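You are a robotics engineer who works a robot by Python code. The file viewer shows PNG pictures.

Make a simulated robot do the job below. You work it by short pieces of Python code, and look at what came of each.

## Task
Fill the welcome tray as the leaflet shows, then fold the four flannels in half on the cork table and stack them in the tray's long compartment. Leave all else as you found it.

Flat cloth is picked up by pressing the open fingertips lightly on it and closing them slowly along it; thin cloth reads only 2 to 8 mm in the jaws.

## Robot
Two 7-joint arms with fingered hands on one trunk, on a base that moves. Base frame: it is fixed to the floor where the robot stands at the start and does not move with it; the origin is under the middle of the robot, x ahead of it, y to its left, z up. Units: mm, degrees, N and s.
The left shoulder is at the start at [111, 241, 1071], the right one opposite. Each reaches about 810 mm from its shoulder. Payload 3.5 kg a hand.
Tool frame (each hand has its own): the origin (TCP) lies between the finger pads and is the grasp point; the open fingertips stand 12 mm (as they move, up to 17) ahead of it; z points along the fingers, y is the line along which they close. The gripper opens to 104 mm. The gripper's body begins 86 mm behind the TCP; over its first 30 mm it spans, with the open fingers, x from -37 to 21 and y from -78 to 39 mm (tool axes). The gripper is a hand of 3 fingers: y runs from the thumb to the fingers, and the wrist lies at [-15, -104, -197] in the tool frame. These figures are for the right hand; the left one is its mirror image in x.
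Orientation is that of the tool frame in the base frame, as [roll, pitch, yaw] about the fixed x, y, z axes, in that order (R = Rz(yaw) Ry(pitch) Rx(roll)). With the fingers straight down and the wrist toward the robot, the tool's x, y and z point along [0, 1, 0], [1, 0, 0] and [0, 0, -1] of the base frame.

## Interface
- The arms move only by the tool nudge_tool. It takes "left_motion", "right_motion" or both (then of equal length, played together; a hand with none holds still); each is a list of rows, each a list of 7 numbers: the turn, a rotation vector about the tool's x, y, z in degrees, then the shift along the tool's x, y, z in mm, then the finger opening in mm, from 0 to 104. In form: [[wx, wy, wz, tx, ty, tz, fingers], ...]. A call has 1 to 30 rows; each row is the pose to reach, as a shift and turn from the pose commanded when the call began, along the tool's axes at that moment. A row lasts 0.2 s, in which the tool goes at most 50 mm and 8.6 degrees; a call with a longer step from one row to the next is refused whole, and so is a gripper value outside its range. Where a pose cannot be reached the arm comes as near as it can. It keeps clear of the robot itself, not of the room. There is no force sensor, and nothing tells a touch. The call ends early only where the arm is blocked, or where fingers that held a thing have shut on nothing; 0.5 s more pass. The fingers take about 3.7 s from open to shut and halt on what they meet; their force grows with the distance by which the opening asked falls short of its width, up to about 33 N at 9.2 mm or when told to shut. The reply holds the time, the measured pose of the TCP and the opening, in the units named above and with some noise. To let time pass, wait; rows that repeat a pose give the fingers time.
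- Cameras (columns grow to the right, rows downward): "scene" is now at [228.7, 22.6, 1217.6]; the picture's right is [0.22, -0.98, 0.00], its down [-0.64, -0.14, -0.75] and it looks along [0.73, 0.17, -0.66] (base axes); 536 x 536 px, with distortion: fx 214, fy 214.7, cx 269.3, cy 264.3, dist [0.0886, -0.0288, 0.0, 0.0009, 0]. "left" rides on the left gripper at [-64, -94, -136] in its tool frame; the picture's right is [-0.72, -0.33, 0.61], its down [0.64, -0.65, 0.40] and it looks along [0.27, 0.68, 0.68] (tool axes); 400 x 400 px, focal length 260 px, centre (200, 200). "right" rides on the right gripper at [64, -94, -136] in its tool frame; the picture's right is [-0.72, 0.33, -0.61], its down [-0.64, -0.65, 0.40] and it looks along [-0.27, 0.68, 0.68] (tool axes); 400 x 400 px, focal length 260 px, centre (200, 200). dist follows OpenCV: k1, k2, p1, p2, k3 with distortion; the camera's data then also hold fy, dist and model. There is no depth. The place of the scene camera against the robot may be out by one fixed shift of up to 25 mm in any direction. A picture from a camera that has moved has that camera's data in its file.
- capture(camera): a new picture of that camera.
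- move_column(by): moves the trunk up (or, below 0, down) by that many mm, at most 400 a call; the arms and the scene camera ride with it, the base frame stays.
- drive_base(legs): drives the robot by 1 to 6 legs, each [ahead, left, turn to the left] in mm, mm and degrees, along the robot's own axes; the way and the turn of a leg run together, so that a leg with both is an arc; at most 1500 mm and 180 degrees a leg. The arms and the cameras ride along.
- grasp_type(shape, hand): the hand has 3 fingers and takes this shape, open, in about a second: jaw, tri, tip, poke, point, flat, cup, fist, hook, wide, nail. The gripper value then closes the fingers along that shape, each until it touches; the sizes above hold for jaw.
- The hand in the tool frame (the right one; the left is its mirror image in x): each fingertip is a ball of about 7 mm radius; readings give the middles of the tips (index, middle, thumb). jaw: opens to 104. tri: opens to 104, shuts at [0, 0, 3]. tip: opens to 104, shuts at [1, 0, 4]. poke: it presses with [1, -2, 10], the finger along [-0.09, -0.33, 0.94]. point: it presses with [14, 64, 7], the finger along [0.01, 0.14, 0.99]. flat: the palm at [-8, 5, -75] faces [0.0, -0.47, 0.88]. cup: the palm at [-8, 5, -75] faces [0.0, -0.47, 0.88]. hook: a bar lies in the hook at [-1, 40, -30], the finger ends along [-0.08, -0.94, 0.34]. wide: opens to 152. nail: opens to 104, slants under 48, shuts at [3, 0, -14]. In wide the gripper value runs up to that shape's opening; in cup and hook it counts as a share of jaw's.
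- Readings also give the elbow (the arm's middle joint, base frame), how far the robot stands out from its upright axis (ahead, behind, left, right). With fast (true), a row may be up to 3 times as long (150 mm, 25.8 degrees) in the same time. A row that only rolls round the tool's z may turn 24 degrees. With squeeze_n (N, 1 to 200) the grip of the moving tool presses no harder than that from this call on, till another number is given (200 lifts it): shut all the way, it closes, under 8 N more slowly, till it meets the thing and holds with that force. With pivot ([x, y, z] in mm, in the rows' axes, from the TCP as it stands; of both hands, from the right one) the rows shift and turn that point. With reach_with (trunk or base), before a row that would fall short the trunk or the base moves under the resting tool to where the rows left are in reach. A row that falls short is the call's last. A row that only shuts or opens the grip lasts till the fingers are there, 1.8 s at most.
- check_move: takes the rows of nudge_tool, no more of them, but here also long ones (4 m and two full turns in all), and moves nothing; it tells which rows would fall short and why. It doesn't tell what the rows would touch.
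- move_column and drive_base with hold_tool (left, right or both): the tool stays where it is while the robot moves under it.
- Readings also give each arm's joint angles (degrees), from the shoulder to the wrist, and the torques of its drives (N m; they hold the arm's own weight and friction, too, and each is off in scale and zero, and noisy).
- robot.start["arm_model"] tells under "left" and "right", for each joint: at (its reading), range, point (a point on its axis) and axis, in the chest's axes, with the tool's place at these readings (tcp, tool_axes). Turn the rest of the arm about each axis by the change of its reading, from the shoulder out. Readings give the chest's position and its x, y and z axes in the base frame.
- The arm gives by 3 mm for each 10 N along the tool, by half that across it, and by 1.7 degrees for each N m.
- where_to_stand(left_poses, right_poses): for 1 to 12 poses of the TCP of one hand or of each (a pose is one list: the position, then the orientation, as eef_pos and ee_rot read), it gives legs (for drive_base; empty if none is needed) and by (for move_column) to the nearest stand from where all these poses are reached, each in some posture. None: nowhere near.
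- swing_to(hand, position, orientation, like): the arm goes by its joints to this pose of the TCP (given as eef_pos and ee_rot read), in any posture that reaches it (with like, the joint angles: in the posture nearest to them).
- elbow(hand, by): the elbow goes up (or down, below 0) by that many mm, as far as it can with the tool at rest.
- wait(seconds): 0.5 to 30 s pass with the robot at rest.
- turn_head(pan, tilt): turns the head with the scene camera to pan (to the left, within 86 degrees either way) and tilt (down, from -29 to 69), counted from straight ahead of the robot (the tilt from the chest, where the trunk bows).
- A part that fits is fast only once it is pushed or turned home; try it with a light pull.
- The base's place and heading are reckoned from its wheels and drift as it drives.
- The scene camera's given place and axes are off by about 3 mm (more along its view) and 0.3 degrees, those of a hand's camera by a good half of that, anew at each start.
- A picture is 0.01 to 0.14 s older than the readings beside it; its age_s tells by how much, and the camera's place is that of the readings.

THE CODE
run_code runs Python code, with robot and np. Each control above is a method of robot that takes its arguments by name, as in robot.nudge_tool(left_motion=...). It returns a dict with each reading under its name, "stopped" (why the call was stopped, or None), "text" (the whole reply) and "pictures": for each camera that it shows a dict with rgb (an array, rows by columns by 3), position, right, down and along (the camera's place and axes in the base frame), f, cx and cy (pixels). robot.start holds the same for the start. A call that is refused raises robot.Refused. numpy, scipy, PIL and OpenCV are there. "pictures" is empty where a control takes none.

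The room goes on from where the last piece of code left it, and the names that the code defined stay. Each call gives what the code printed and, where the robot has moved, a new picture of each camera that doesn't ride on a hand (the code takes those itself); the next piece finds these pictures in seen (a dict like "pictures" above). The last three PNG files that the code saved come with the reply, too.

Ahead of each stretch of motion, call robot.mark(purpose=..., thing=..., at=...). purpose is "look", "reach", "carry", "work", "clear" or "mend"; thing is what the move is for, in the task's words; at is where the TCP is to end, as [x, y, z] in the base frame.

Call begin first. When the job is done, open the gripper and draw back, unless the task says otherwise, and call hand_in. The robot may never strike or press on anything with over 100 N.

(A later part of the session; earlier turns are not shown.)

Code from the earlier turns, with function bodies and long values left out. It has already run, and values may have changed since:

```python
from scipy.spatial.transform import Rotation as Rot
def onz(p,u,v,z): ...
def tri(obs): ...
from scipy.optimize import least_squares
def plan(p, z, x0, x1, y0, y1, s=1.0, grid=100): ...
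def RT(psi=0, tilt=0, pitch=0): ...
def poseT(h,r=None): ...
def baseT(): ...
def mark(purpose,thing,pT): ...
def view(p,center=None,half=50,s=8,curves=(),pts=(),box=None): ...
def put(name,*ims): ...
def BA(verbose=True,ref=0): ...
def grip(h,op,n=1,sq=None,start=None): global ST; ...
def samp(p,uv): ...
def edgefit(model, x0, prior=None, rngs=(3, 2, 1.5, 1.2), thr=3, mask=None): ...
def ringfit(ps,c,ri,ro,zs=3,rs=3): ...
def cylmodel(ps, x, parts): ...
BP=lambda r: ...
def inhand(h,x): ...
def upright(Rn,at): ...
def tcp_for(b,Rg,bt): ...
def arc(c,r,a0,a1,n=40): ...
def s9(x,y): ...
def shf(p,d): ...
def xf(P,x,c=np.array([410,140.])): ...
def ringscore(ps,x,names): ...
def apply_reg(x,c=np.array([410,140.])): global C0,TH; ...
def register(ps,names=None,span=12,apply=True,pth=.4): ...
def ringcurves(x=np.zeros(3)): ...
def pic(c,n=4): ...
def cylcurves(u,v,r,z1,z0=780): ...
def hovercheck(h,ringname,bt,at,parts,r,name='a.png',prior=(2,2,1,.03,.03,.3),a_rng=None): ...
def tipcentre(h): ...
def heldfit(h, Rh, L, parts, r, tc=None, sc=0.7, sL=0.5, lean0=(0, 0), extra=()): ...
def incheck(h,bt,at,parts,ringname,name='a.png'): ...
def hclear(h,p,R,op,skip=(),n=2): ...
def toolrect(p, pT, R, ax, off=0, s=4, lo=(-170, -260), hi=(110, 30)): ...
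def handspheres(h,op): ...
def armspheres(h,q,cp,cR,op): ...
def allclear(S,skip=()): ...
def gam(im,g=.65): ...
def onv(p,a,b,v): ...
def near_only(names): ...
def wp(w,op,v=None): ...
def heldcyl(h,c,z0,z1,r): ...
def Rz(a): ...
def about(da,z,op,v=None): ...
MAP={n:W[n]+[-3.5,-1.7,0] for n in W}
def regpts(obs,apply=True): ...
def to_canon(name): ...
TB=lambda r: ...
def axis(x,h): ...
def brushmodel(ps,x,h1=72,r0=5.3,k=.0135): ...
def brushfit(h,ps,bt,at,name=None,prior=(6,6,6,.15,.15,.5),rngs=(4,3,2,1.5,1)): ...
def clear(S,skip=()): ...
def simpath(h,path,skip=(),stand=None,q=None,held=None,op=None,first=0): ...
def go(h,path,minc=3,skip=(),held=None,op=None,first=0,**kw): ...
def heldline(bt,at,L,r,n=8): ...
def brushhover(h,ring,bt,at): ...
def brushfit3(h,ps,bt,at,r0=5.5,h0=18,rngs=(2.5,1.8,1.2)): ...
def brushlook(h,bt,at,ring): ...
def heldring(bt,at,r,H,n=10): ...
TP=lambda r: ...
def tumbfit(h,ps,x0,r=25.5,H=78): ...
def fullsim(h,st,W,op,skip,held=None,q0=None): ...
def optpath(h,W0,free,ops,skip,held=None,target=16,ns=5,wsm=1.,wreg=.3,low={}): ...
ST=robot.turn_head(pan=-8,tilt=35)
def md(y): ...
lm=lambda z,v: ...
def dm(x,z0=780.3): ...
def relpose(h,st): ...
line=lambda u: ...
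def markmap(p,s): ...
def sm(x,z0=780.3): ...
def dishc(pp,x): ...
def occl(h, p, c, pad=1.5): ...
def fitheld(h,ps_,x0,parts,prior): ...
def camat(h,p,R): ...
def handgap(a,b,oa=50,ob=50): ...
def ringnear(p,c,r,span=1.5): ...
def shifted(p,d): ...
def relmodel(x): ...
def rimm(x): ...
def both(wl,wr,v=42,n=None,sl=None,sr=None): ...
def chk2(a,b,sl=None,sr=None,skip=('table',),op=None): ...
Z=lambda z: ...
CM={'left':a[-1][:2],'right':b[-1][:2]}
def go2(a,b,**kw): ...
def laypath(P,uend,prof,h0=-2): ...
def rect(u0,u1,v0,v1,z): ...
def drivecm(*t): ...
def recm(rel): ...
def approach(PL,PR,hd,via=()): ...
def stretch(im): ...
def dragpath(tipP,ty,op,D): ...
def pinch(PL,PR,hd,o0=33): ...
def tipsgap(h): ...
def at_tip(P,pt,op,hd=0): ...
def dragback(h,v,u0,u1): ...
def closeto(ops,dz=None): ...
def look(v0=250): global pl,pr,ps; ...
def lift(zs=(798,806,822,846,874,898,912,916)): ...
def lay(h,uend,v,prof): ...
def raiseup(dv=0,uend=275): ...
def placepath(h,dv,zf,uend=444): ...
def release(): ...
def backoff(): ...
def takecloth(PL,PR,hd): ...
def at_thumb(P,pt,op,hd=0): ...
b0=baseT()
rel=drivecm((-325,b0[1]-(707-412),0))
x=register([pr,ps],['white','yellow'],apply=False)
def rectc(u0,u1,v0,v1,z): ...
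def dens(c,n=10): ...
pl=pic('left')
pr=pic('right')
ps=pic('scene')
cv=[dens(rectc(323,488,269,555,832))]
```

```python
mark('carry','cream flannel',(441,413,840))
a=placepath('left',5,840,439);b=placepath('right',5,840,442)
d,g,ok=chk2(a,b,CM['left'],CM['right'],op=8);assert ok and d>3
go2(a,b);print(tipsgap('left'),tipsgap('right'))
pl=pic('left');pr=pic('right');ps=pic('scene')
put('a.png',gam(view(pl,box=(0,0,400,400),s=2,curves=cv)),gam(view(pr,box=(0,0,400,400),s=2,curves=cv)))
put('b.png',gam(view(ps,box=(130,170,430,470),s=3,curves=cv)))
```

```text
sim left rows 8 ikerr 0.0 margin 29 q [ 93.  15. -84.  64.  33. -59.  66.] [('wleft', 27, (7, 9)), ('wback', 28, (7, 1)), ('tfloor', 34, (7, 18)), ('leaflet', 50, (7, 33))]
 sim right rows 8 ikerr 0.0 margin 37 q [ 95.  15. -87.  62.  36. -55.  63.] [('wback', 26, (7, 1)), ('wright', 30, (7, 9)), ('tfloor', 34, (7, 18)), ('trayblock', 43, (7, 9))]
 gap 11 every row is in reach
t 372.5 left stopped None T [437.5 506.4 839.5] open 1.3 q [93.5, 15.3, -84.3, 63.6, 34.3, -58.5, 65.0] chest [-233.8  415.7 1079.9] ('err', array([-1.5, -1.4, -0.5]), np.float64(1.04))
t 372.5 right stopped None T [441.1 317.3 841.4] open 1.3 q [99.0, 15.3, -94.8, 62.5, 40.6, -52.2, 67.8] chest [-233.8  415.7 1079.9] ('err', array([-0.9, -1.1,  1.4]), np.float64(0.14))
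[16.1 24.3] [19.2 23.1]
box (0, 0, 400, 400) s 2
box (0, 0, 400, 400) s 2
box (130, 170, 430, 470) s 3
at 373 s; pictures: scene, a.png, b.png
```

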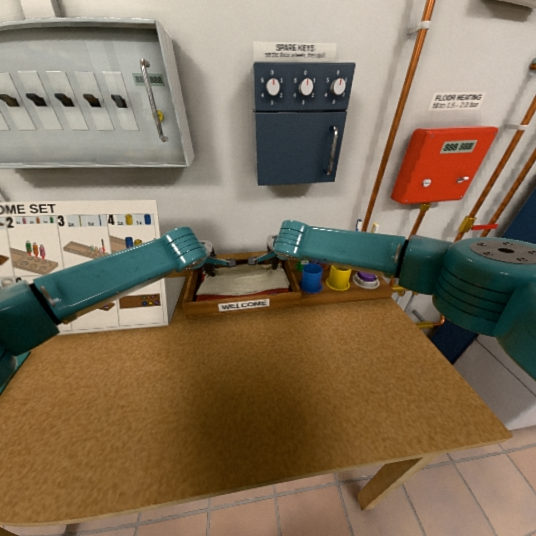

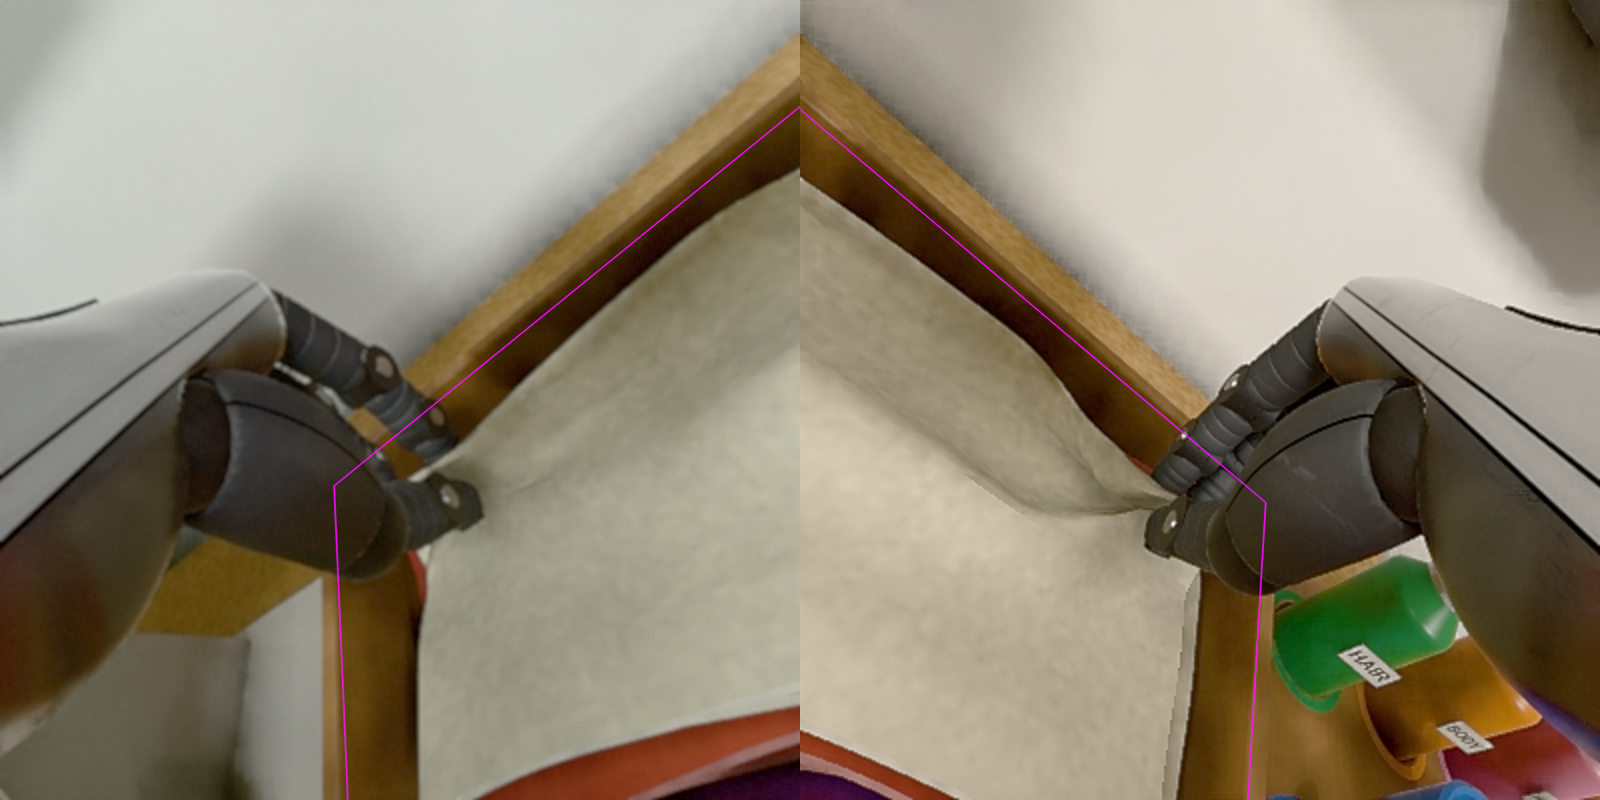

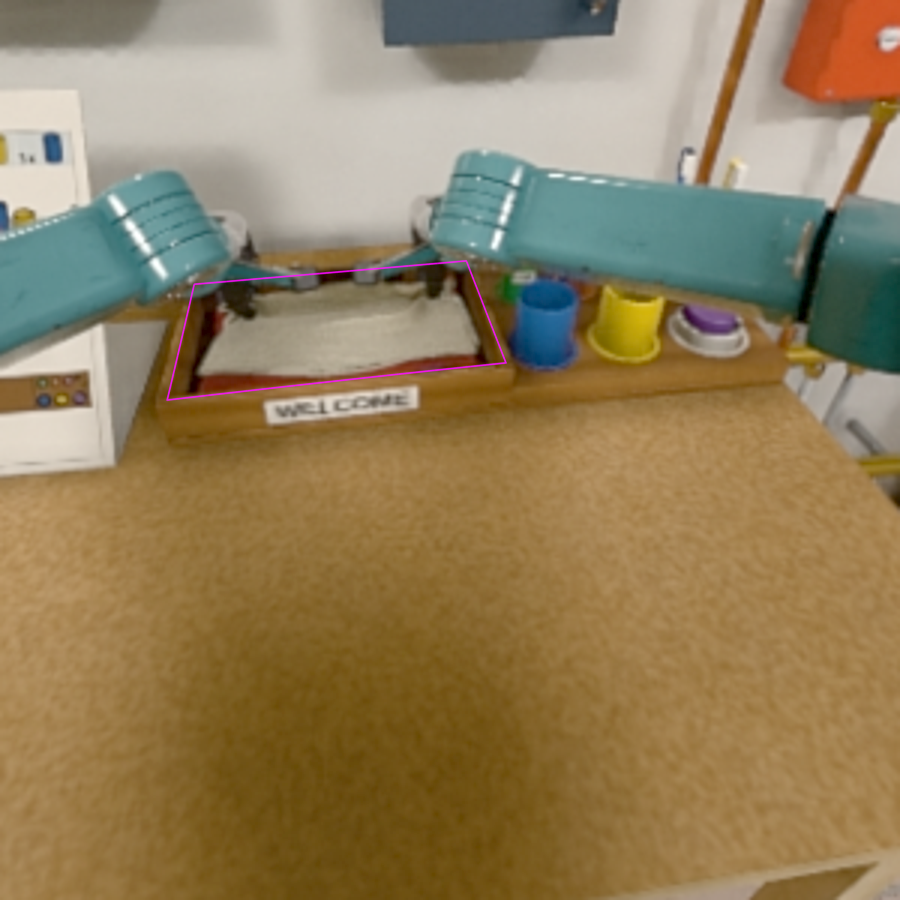

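```python
mark('clear','cream flannel',(404,413,925))
release()
pl=pic('left');pr=pic('right');ps=pic('scene')
put('a.png',gam(view(pl,box=(100,100,400,400),s=2.66,curves=cv)),gam(view(pr,box=(0,100,300,400),s=2.66,curves=cv)))
put('b.png',gam(view(ps,box=(170,230,320,330),s=8,curves=cv)))
```

```text
t 373.9 left stopped None T [437.5 506.4 840.5] open 24.8 q [93.6, 15.3, -84.3, 63.7, 34.4, -58.6, 65.0] chest [-233.8  415.6 1079.9] ('err', array([-1.5, -1.4, -0.5]), np.float64(1.04))
t 373.9 right stopped None T [441.3 318.2 842.5] open 28.6 q [99.0, 15.2, -94.7, 62.5, 40.7, -52.3, 67.8] chest [-233.8  415.6 1079.9] ('err', array([-0.7, -0.2,  1.5]), np.float64(0.28))
 sim left rows 4 ikerr 0.0 margin 39 q [102.  18. -78.  71.  49. -72.  55.] [('wback', 24, (0, 0)), ('wleft', 32, (0, 9)), ('tfloor', 41, (0, 18)), ('leaflet', 48, (0, 33))]
 sim right rows 4 ikerr 0.0 margin 39 q [105.  18. -85.  69.  55. -67.  54.] [('wback', 22, (0, 9)), ('wright', 35, (0, 9)), ('tfloor', 41, (0, 18)), ('trayblock', 52, (0, 9))]
 gap 24 every row is in reach
t 375.4 left stopped None T [401.9 507.7 924.1] open 42.3 q [102.2, 18.6, -78.9, 70.5, 50.2, -71.5, 53.7] chest [-233.3  415.6 1079.4] ('err', array([-1.1, -0. , -0.9]), np.float64(1.05))
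t 375.4 right stopped None T [404.6 318.7 925.8] open 42.3 q [109.0, 18.8, -90.8, 69.5, 58.7, -64.0, 56.1] chest [-233.3  415.6 1079.4] ('err', array([-1.4,  0.2,  0.8]), np.float64(0.21))
box (100, 100, 400, 400) s 2.66
box (0, 100, 300, 400) s 2.66
box (170, 230, 320, 330) s 8
at 375 s; pictures: scene, a.png, b.png
```

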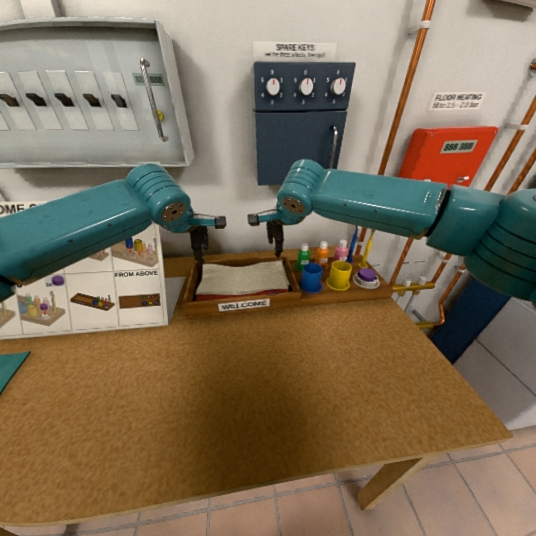

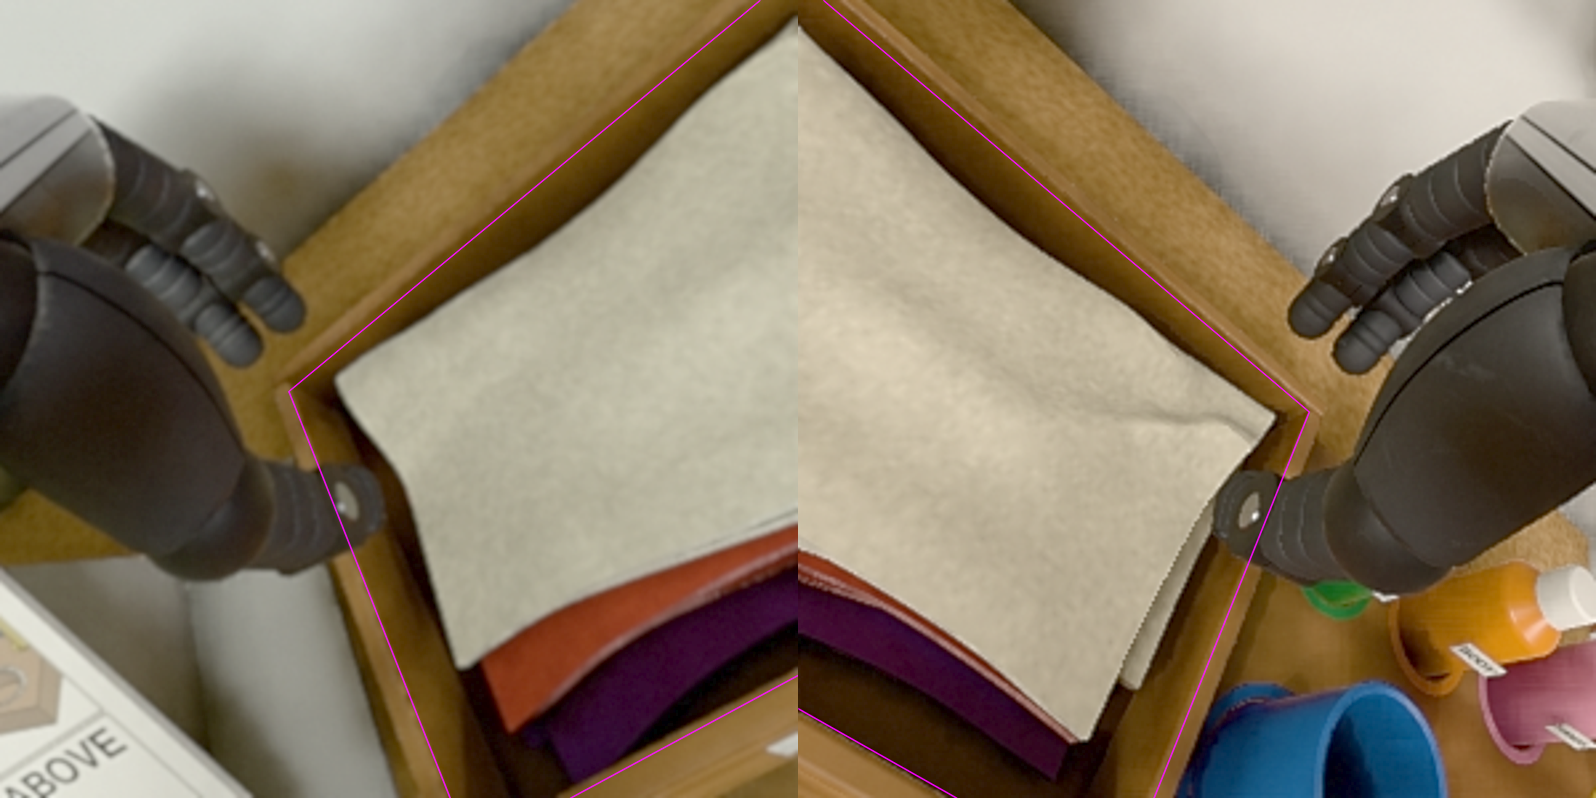

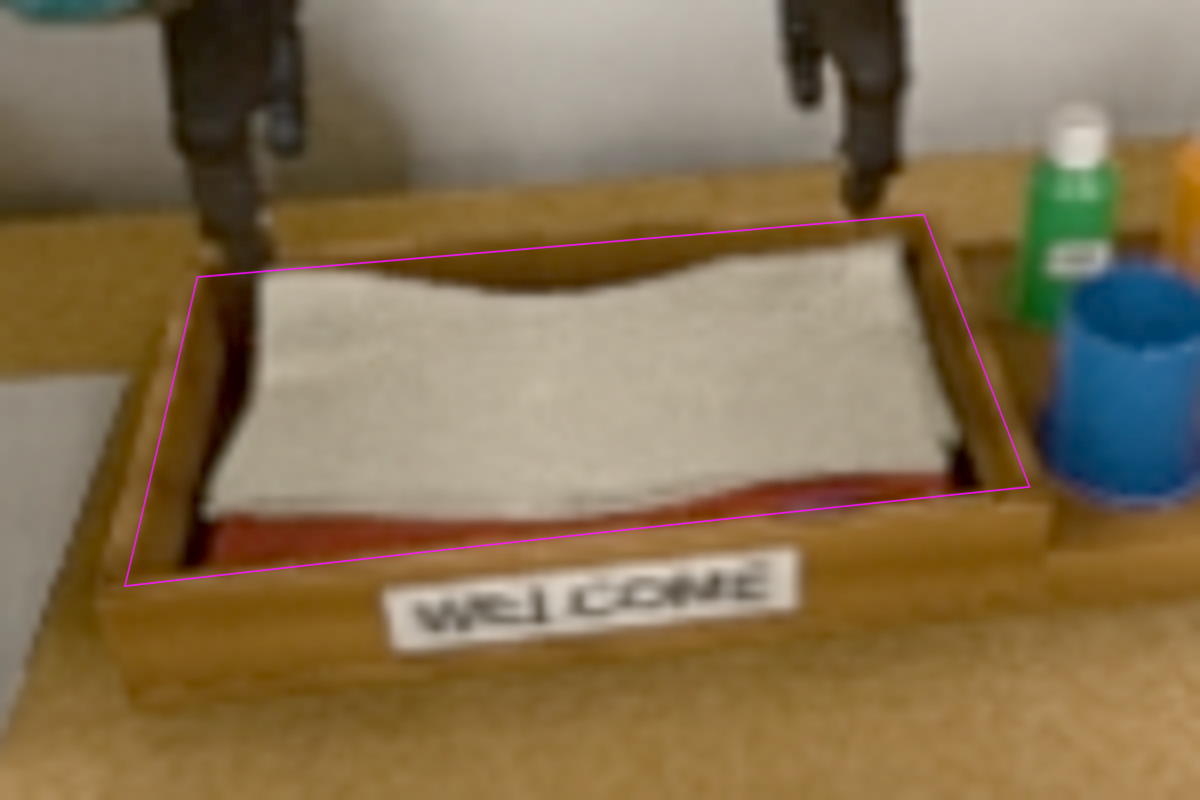

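```python
L=lambda x,y:(pl,100+x/2.66,100+y/2.66);Rr=lambda x,y:(pr,(x-798)/2.66,100+y/2.66);S=lambda x,y:(ps,170+x/8,230+y/8)
print('FL',tri([L(455,670),S(203,515)]))
print('BL',tri([L(335,378),S(262,275)]))
print('FR top',tri([Rr(1087,740),S(948,470)]))
print('FR bot',tri([Rr(1137,688),S(960,440)]))
print('BR',tri([Rr(1276,416),S(897,238)]))
put('a.png',gam(view(pl,box=(0,0,400,400),s=2,curves=cv)),gam(view(pr,box=(0,0,400,400),s=2,curves=cv)))
put('b.png',gam(plan(pl,812,300,510,250,570,2.5)),gam(plan(pr,812,300,510,250,570,2.5)))
```

```text
FL (array([363.7, 540.6, 821.8]), [1.3, 1.3])
BL (array([465.4, 526.7, 845.7]), [0.2, 0.2])
FR top (array([349.1, 289.8, 819.2]), [0.2, 0.2])
FR bot (array([368.2, 280.9, 815.2]), [0.1, 0.1])
BR (array([475.3, 282.5, 830.6]), [0.3, 0.3])
box (0, 0, 400, 400) s 2
box (0, 0, 400, 400) s 2
at 375 s; pictures: a.png, b.png
```

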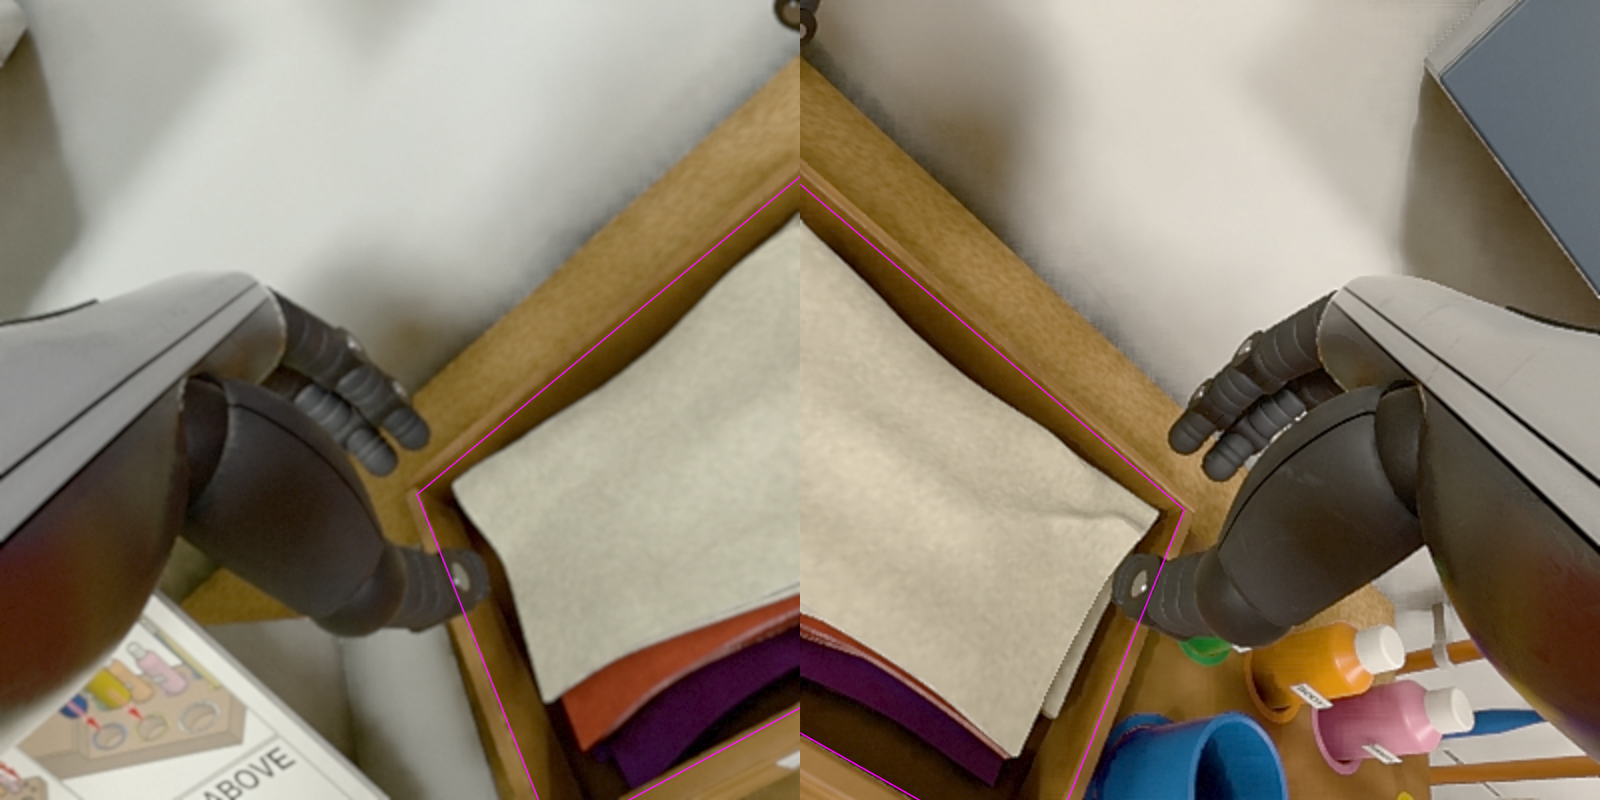

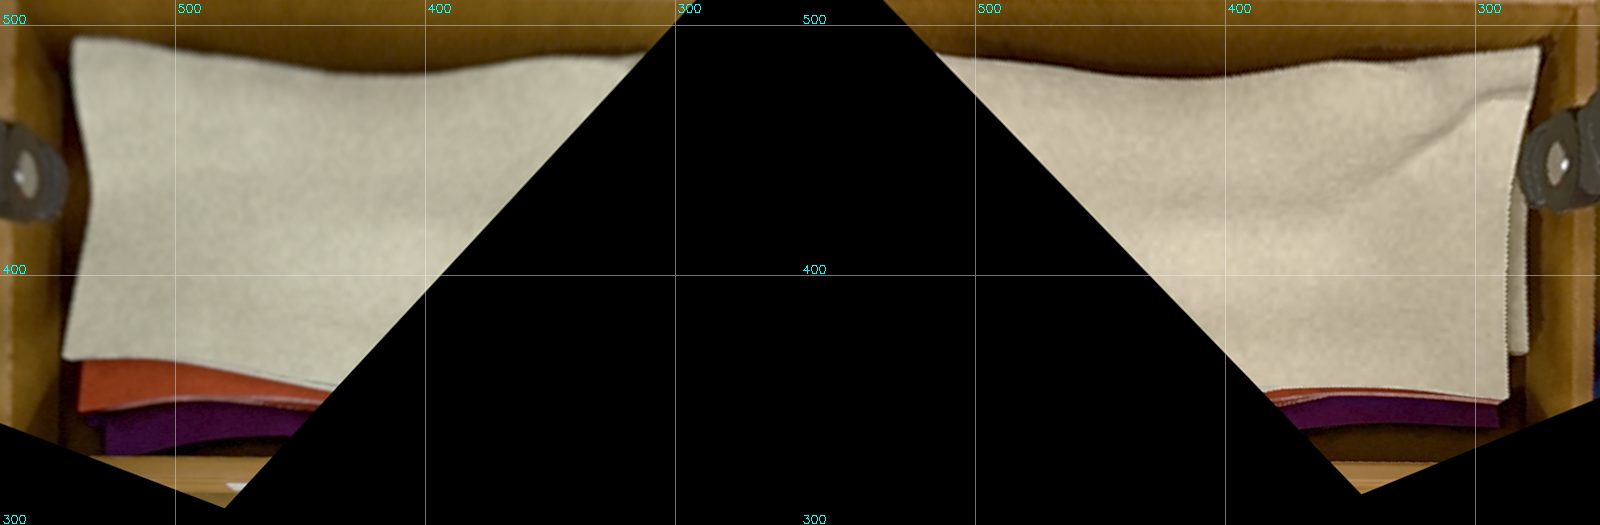

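```python
mark('reach','teal flannel',(235,997,905))
backoff()
rel=drivecm((-328,997,0));recm(rel)
pl=pic('left');pr=pic('right');ps=pic('scene')
put('a.png',gam(view(pl,box=(0,0,400,400),s=2)),gam(view(pr,box=(0,0,400,400),s=2)))
put('b.png',gam(plan(ps,782.5,-20,340,820,1180,2.5)))
```

```text
sim left rows 6 ikerr 0.0 margin 29 q [107.  35. -87. 115.  55. -85.  80.] [('leaflet', 60, (1, 13)), ('wfront', 66, (3, 9)), ('wleft', 72, (3, 9)), ('tfloor', 106, (3, 9))]
 sim right rows 6 ikerr 0.0 margin 30 q [110.  33. -91. 114.  57. -82.  81.] [('wfront', 66, (3, 9)), ('blue', 68, (2, 9)), ('wright', 76, (3, 9)), ('greencap', 82, (0, 9))]
 gap 24 every row is in reach
t 377.0 left stopped None T [233.7 515.5 905.9] open 59.4 q [99.2, 34.6, -78.7, 115.0, 52.5, -89.8, 74.6] chest [-233.8  415.7 1079.8] ('err', array([-1.3,  2.5,  0.9]), np.float64(0.83))
t 377.0 right stopped None T [233.1 321.3 905.8] open 59.2 q [110.2, 33.1, -91.7, 114.3, 56.7, -82.3, 81.5] chest [-233.8  415.7 1079.8] ('err', array([-1.9,  0.3,  0.8]), np.float64(0.23))
t 380.6 stopped None baseT [-330.   993.6    0.1] L [ 228.1 1100.7  905.9] R [229.6 906.8 906. ]
box (0, 0, 400, 400) s 2
box (0, 0, 400, 400) s 2
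at 381 s; pictures: scene, a.png, b.png
```

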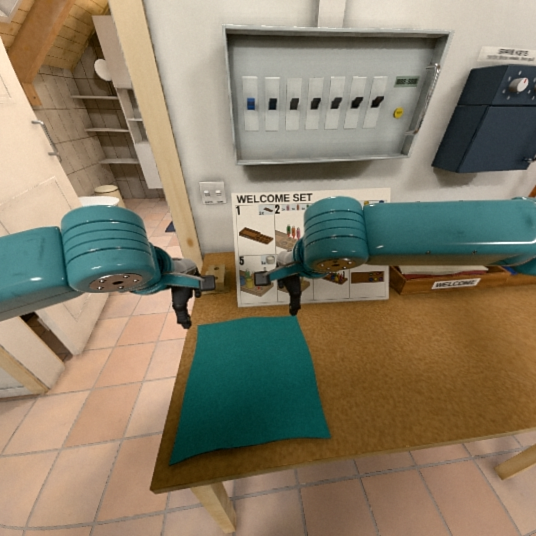

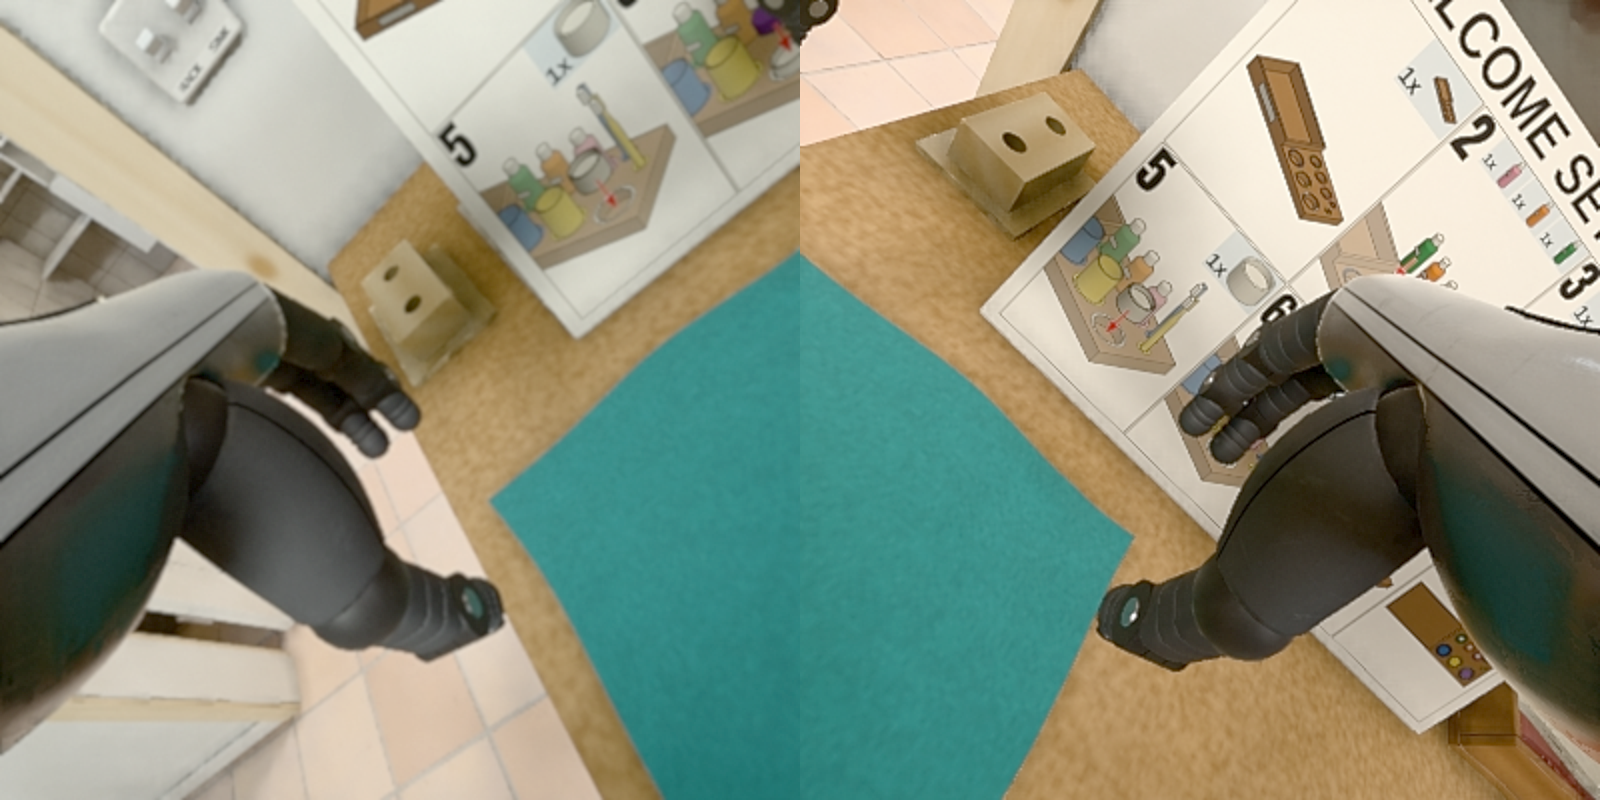

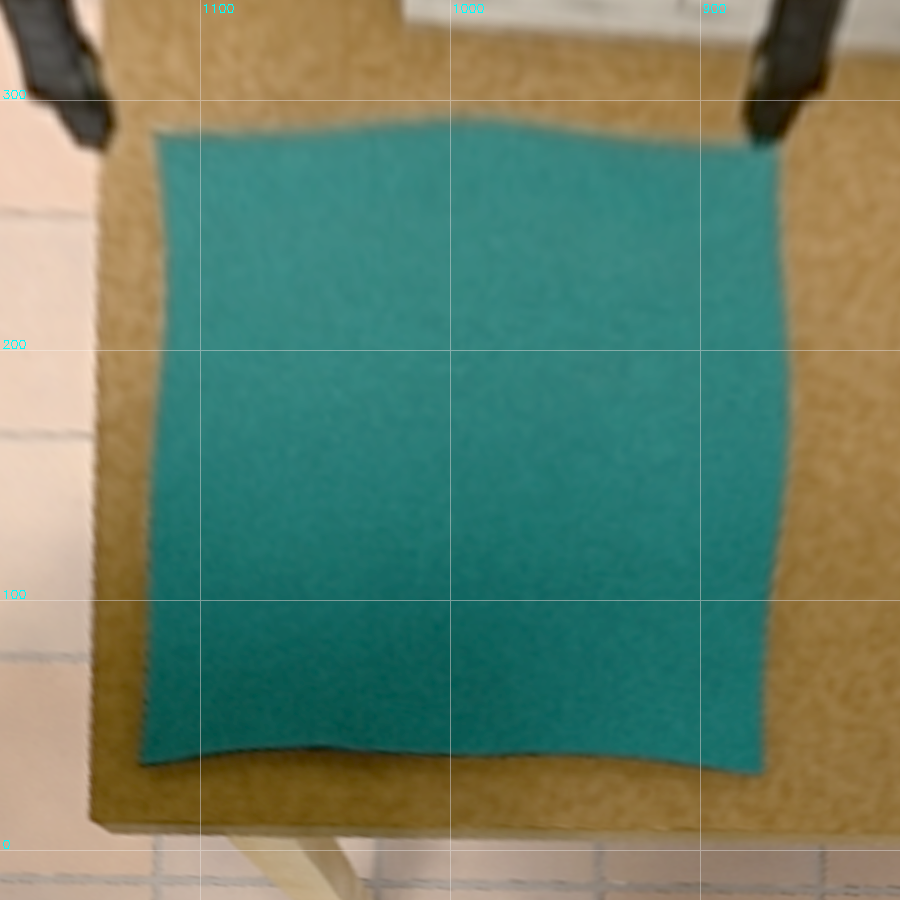

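```python
print('TL',tri([(pl,490/2,499/2),(ps,198,325.5)]),onz(pl,490/2,499/2,783))
print('TR',onz(pr,(1134-800)/2,538/2,783))
print('leaf L',onz(pl,578/2,337/2,781),onz(pr,(980-800)/2,315/2,781),'leaf R',onz(pr,(1418-800)/2,733/2,781))
print('table BL',onz(pl,328/2,268/2,780.5),onz(pr,(1081-800)/2,68/2,780.5))
print({k:v for k,v in MAP.items()})
```

```text
TL (array([ 289.1, 1117.9,  778.9]), [0.5, 0.5]) [ 286.5 1116.1  783. ]
TR [282.3 868.1 783. ]
leaf L [ 335.2 1016.8  781. ] [ 331.7 1016.9  781. ] leaf R [308.4 595.7 781. ]
table BL [ 621.9 1136.1  780.5] [ 627.2 1135.6  780.5]
{'purTR': array([270.5,  15. , 783.1]), 'redBL': array([ 23.5, 552.6, 783.3]), 'redBR': array([ 24.2, 304.1, 782.3]), 'redTL': array([273. , 550.1, 782.5]), 'redTR': array([274.6, 303.1, 784.2]), 'purTL': array([279.1, 262.3, 782.7]), 'purBL': array([ 27.5, 273.5, 782.7]), 'crTR': array([270. , 583.3, 782.5]), 'crBR': array([ 17.3, 594.5, 782.2]), 'rwhite': array([359.9,  56.5, 813.5]), 'ryellow': array([360.3, 140.2, 813.3]), 'rpink': array([454.7, 100.8, 810.9]), 'rty': array([436.9,  28.2, 808.9]), 'rtb': array([466.7,  58.7, 812.4]), 'leafTR': array([ 453.4,  601.1, 1044.3]), 'pinktop': array([556.4, 501.2, 884.2]), 'tealTL': array([ 274.1, 1119.6,  782.5]), 'tealTR': array([274.9, 871.3, 782.5]), 'tealBR': array([ 22.8, 873.7, 782.3]), 'crTL': array([280.4, 829.9, 782.5]), 'crBL': array([ 28. , 844.6, 783.3]), 'leafBL': array([ 320.6, 1026.4,  778.7]), 'cap': array([ 319.3, 1093.5,  880.4]), 'topFR': array([ 396.4, 1059.8,  814.3]), 'baseFR': array([ 388.3, 1045.6,  779.4]), 'hole': array([ 415.3, 1084.3,  815.4]), 'btop': array([ 417.2, 1085.2,  949.6]), 'leafTL': array([ 472.9, 1020.3, 1042.2]), 'holeB': array([ 415.7, 1085. ,  815.4]), 'holeY': array([ 462.6, 1085. ,  815.4]), 'tabBL':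 array([ 614.7, 1146.9,  780. ])}
at 381 s; pictures: none, as the robot has not moved
```

```python
tru=np.array([[274.1,1119.6],[274.9,871.3],[22.8,873.7],[614.7,1146.9],[-1.5,1146.]])
obs=np.array([[287,1117],[281.5,868.5],[340-772/2.5,1180-763/2.5],[624.5,1136],[11.5,1144]])
so=least_squares(lambda x:(xf(tru,x)-obs).ravel(),np.zeros(3));print(so.x,so.fun.round(1))
rel={h:(poseT(h)[1].T@(CM[h][0]-poseT(h)[0]),poseT(h)[1].T@CM[h][1]) for h in CM}
apply_reg(so.x);recm(rel);print(baseT(),CM['left'][0],CM['right'][0])
pl=pic('left');pr=pic('right');ps=pic('scene')
im=plan(ps,782.5,-20,340,820,1180,2.5,grid=0)
put('b.png',gam(plan(ps,782.5,-20,340,820,1180,2.5)))
f=im.astype(float);m=(f[...,1]-f[...,0])>0
uu=340-(np.arange(900)+.5)/2.5;vv=1180-(np.arange(900)+.5)/2.5
from scipy import ndimage as ndi
lab,n=ndi.label(m);m=lab==lab[450,450]
for v in (1112,1100,1092,1050,1000,950,900,892,880):
    c=m[:,int((1180-v)*2.5)];print('v',v,uu[c].min().round(1),uu[c].max().round(1),((uu[c].min()+uu[c].max())/2).round(1))
for u in (35,80,110,143,175,210,260):
    c=m[int((340-u)*2.5)];print('u',u,vv[c].min().round(1),vv[c].max().round(1))
print('TL',onz(pl,490/2,499/2,783),'TR',onz(pr,(1134-800)/2,538/2,783))
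```

```text
[-4.6 -6.2 -0.9] [-1.3 -1.5  0.9 -1.2 -0.8 -1.   2.2  1.2 -0.9  2.5]
[-339.5  987.5    1. ] [ 218.1 1101.3  905. ] [223.4 909.7 905.2]
v 1112 23.4 275.8 149.6
v 1100 25.8 276.6 151.2
v 1092 27.0 276.6 151.8
v 1050 30.2 279.8 155.0
v 1000 28.2 283.8 156.0
v 950 29.0 279.8 154.4
v 900 25.0 275.4 150.2
v 892 23.8 275.8 149.8
v 880 22.6 280.2 151.4
u 35 874.2 1123.8
u 80 873.4 1122.2
u 110 870.2 1122.2
u 143 866.2 1121.8
u 175 865.8 1119.4
u 210 867.8 1117.4
u 260 871.4 1120.6
TL [ 274.9 1120.2  783. ] TR [274.8 872.1 783. ]
at 381 s; pictures: b.png
```

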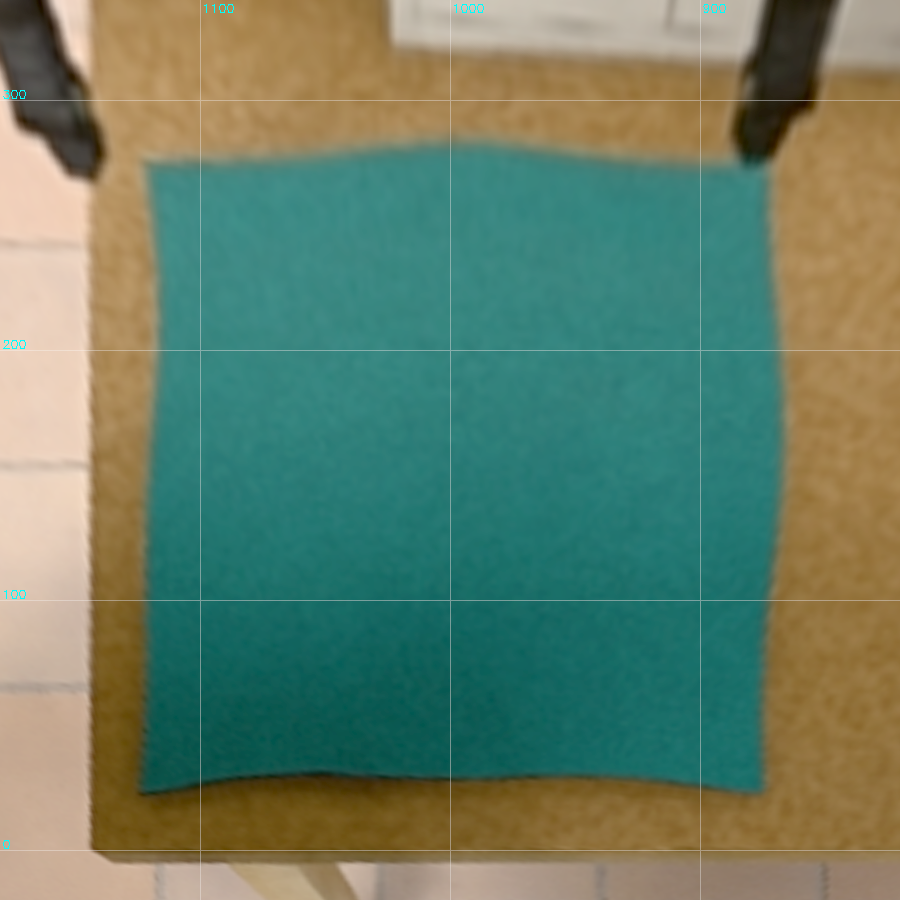

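```python
import linecache
for h in CM:
    p,R=poseT(h);print(h,p-CM[h][0],np.degrees(Rot.from_matrix(CM[h][1].T@R).as_rotvec()).round(2),'pitch',np.degrees(np.arcsin(R[2,1])).round(2),'tilt',np.degrees(np.arcsin(R[2,0])).round(2),ST[h+'_fingertips'])
    t=np.array(ST[h+'_fingertips'])@R.T+p;print(t.round(1))
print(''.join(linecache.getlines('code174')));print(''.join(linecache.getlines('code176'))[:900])
```

```text
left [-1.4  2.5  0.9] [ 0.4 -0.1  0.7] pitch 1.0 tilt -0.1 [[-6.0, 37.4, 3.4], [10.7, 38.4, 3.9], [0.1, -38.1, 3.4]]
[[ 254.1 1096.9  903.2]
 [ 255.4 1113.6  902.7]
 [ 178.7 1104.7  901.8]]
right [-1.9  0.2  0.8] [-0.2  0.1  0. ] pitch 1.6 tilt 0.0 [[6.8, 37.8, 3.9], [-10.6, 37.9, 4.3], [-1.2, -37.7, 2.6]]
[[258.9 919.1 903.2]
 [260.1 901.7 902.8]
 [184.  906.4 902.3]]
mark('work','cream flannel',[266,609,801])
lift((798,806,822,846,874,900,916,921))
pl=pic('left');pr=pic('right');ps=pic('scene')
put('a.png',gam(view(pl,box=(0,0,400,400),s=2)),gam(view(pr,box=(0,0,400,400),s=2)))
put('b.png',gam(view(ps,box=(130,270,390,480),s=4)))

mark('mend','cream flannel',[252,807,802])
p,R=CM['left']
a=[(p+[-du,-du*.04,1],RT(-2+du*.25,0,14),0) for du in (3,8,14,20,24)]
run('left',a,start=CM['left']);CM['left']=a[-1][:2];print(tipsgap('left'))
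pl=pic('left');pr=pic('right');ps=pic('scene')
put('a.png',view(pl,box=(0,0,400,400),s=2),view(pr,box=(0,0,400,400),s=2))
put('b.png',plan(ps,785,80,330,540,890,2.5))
at 381 s; pictures: none, as the robot has not moved
```

```python
def takecloth(PL,PR,hd,ptL=.6,ptR=1.3):
    RpL=RT(hd-1.5,0,ptL);RpR=RT(hd+2,0,ptR)
    a,b=both([(PL+[22,0,848],RpL,62),(PL+Z(803),RpL,62,30)],[(PR+[22,0,848],RpR,62),(PR+Z(803),RpR,62,30)],sl=CM['left'],sr=CM['right'])
    a+=[(PL+Z(z),RpL,62) for z in (797,792.9)];b+=[(PR+Z(z),RpR,62) for z in (797,792.9)]
    d,g,ok=chk2(a,b,CM['left'],CM['right']);assert ok and d>10
    go2(a,b)
    e=[poseT(h)[0][2]-792.9 for h in ('left','right')];print(e,ST['left_fingertips'],ST['right_fingertips'])
    return all(1.5<x<2.9 for x in e)
def edges(vs=(1112,1092,1000,892,880)):
    im=plan(ps,782.5,-20,340,820,1180,2.5,grid=0);f=im.astype(float);m=(f[...,1]-f[...,0])>0
    for v in vs:
        c=m[:,int((1180-v)*2.5)]&(uu<300);print('v',v,uu[c].min().round(1),uu[c].max().round(1))
PL=np.array([145,1091.5,0]);PR=np.array([145,894,0])
mark('reach','teal flannel',PR+Z(793))
okk=takecloth(PL,PR,0)
for h in CM:
    p,R=poseT(h);print(h,(np.array(ST[h+'_fingertips'])@R.T+p).round(1))
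if okk: closeto(list(np.arange(58,33,-4.)))
look(820);edges()
```

```text
sim left rows 8 ikerr 0.1 margin 16 q [ 95.  35. -99. 127.  38. -86.  95.] [('plate', 128, (7, 3)), ('leaflet', 131, (0, 2)), ('tbstand', 152, (0, 11)), ('strut', 237, (0, 4))]
 sim right rows 8 ikerr 0.1 margin 14 q [  96.   37. -100.  129.   36.  -86.   97.] [('leaflet', 104, (0, 11)), ('plate', 111, (7, 11)), ('strut', 176, (0, 13)), ('tbstand', 197, (0, 2))]
 gap 31 every row is in reach
t 382.6 left stopped None T [ 142.6 1095.   794.9] open 59.5 q [86.1, 36.2, -88.9, 127.6, 35.1, -89.6, 87.6] chest [-248.8  992.1 1080.6] ('err', array([-2.4,  3.5,  2. ]), np.float64(0.75))
t 382.6 right stopped None T [143.1 895.  794.7] open 59.5 q [97.1, 36.6, -101.6, 129.6, 36.6, -85.7, 98.4] chest [-248.8  992.1 1080.6] ('err', array([-1.9,  1. ,  1.8]), np.float64(0.29))
[np.float64(2.0), np.float64(1.8000000000000682)] [[-5.6, 37.7, 3.0], [10.7, 38.4, 3.9], [0.1, -38.1, 3.4]] [[6.8, 37.8, 3.9], [-10.6, 37.9, 4.3], [-1.2, -37.7, 2.6]]
left [[ 180.1 1088.   792.1]
 [ 181.4 1104.3  791.2]
 [ 104.6 1096.6  791.3]]
right [[180.8 903.1 791.8]
 [181.4 885.7 791.4]
 [105.6 892.5 791.1]]
t 384.5 left stopped stopped in row 3 (left hand): the held thing left the tool; the commanded pose is now the measured one T [ 141.7 1095.1  795.5] open 56.2 q [86.2, 36.2, -88.9, 127.8, 35.2, -89.9, 87.7] chest [-248.6  992.2 1080.5] ('err', array([-3.3,  3.6,  2.6]), np.float64(0.71))
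t 384.5 right stopped stopped in row 3 (left hand): the held thing left the tool; the commanded pose is now the measured one T [144.  895.1 795.3] open 53.1 q [97.2, 36.5, -101.5, 129.5, 36.8, -85.7, 98.3] chest [-248.6  992.2 1080.5] ('err', array([-1. ,  1.1,  2.4]), np.float64(0.29))
STOPPED stopped in row 3 (left hand): the held thing left the tool; the commanded pose is now the measured one
[[-5.9, 37.3, 4.0], [10.7, 34.8, 4.2], [-0.4, -34.9, 2.8]] [[6.1, 32.4, 3.8], [-11.0, 32.8, 3.9], [0.1, -36.3, 2.5]] [72.4 70.6] [69. 70.]
box (100, 100, 400, 400) s 2.66
box (0, 100, 300, 400) s 2.66
v 1112 29.4 268.6
v 1092 33.4 269.4
v 1000 34.2 279.4
v 892 31.0 267.8
v 880 29.4 267.8
at 384 s; pictures: scene, a.png, b.png
```

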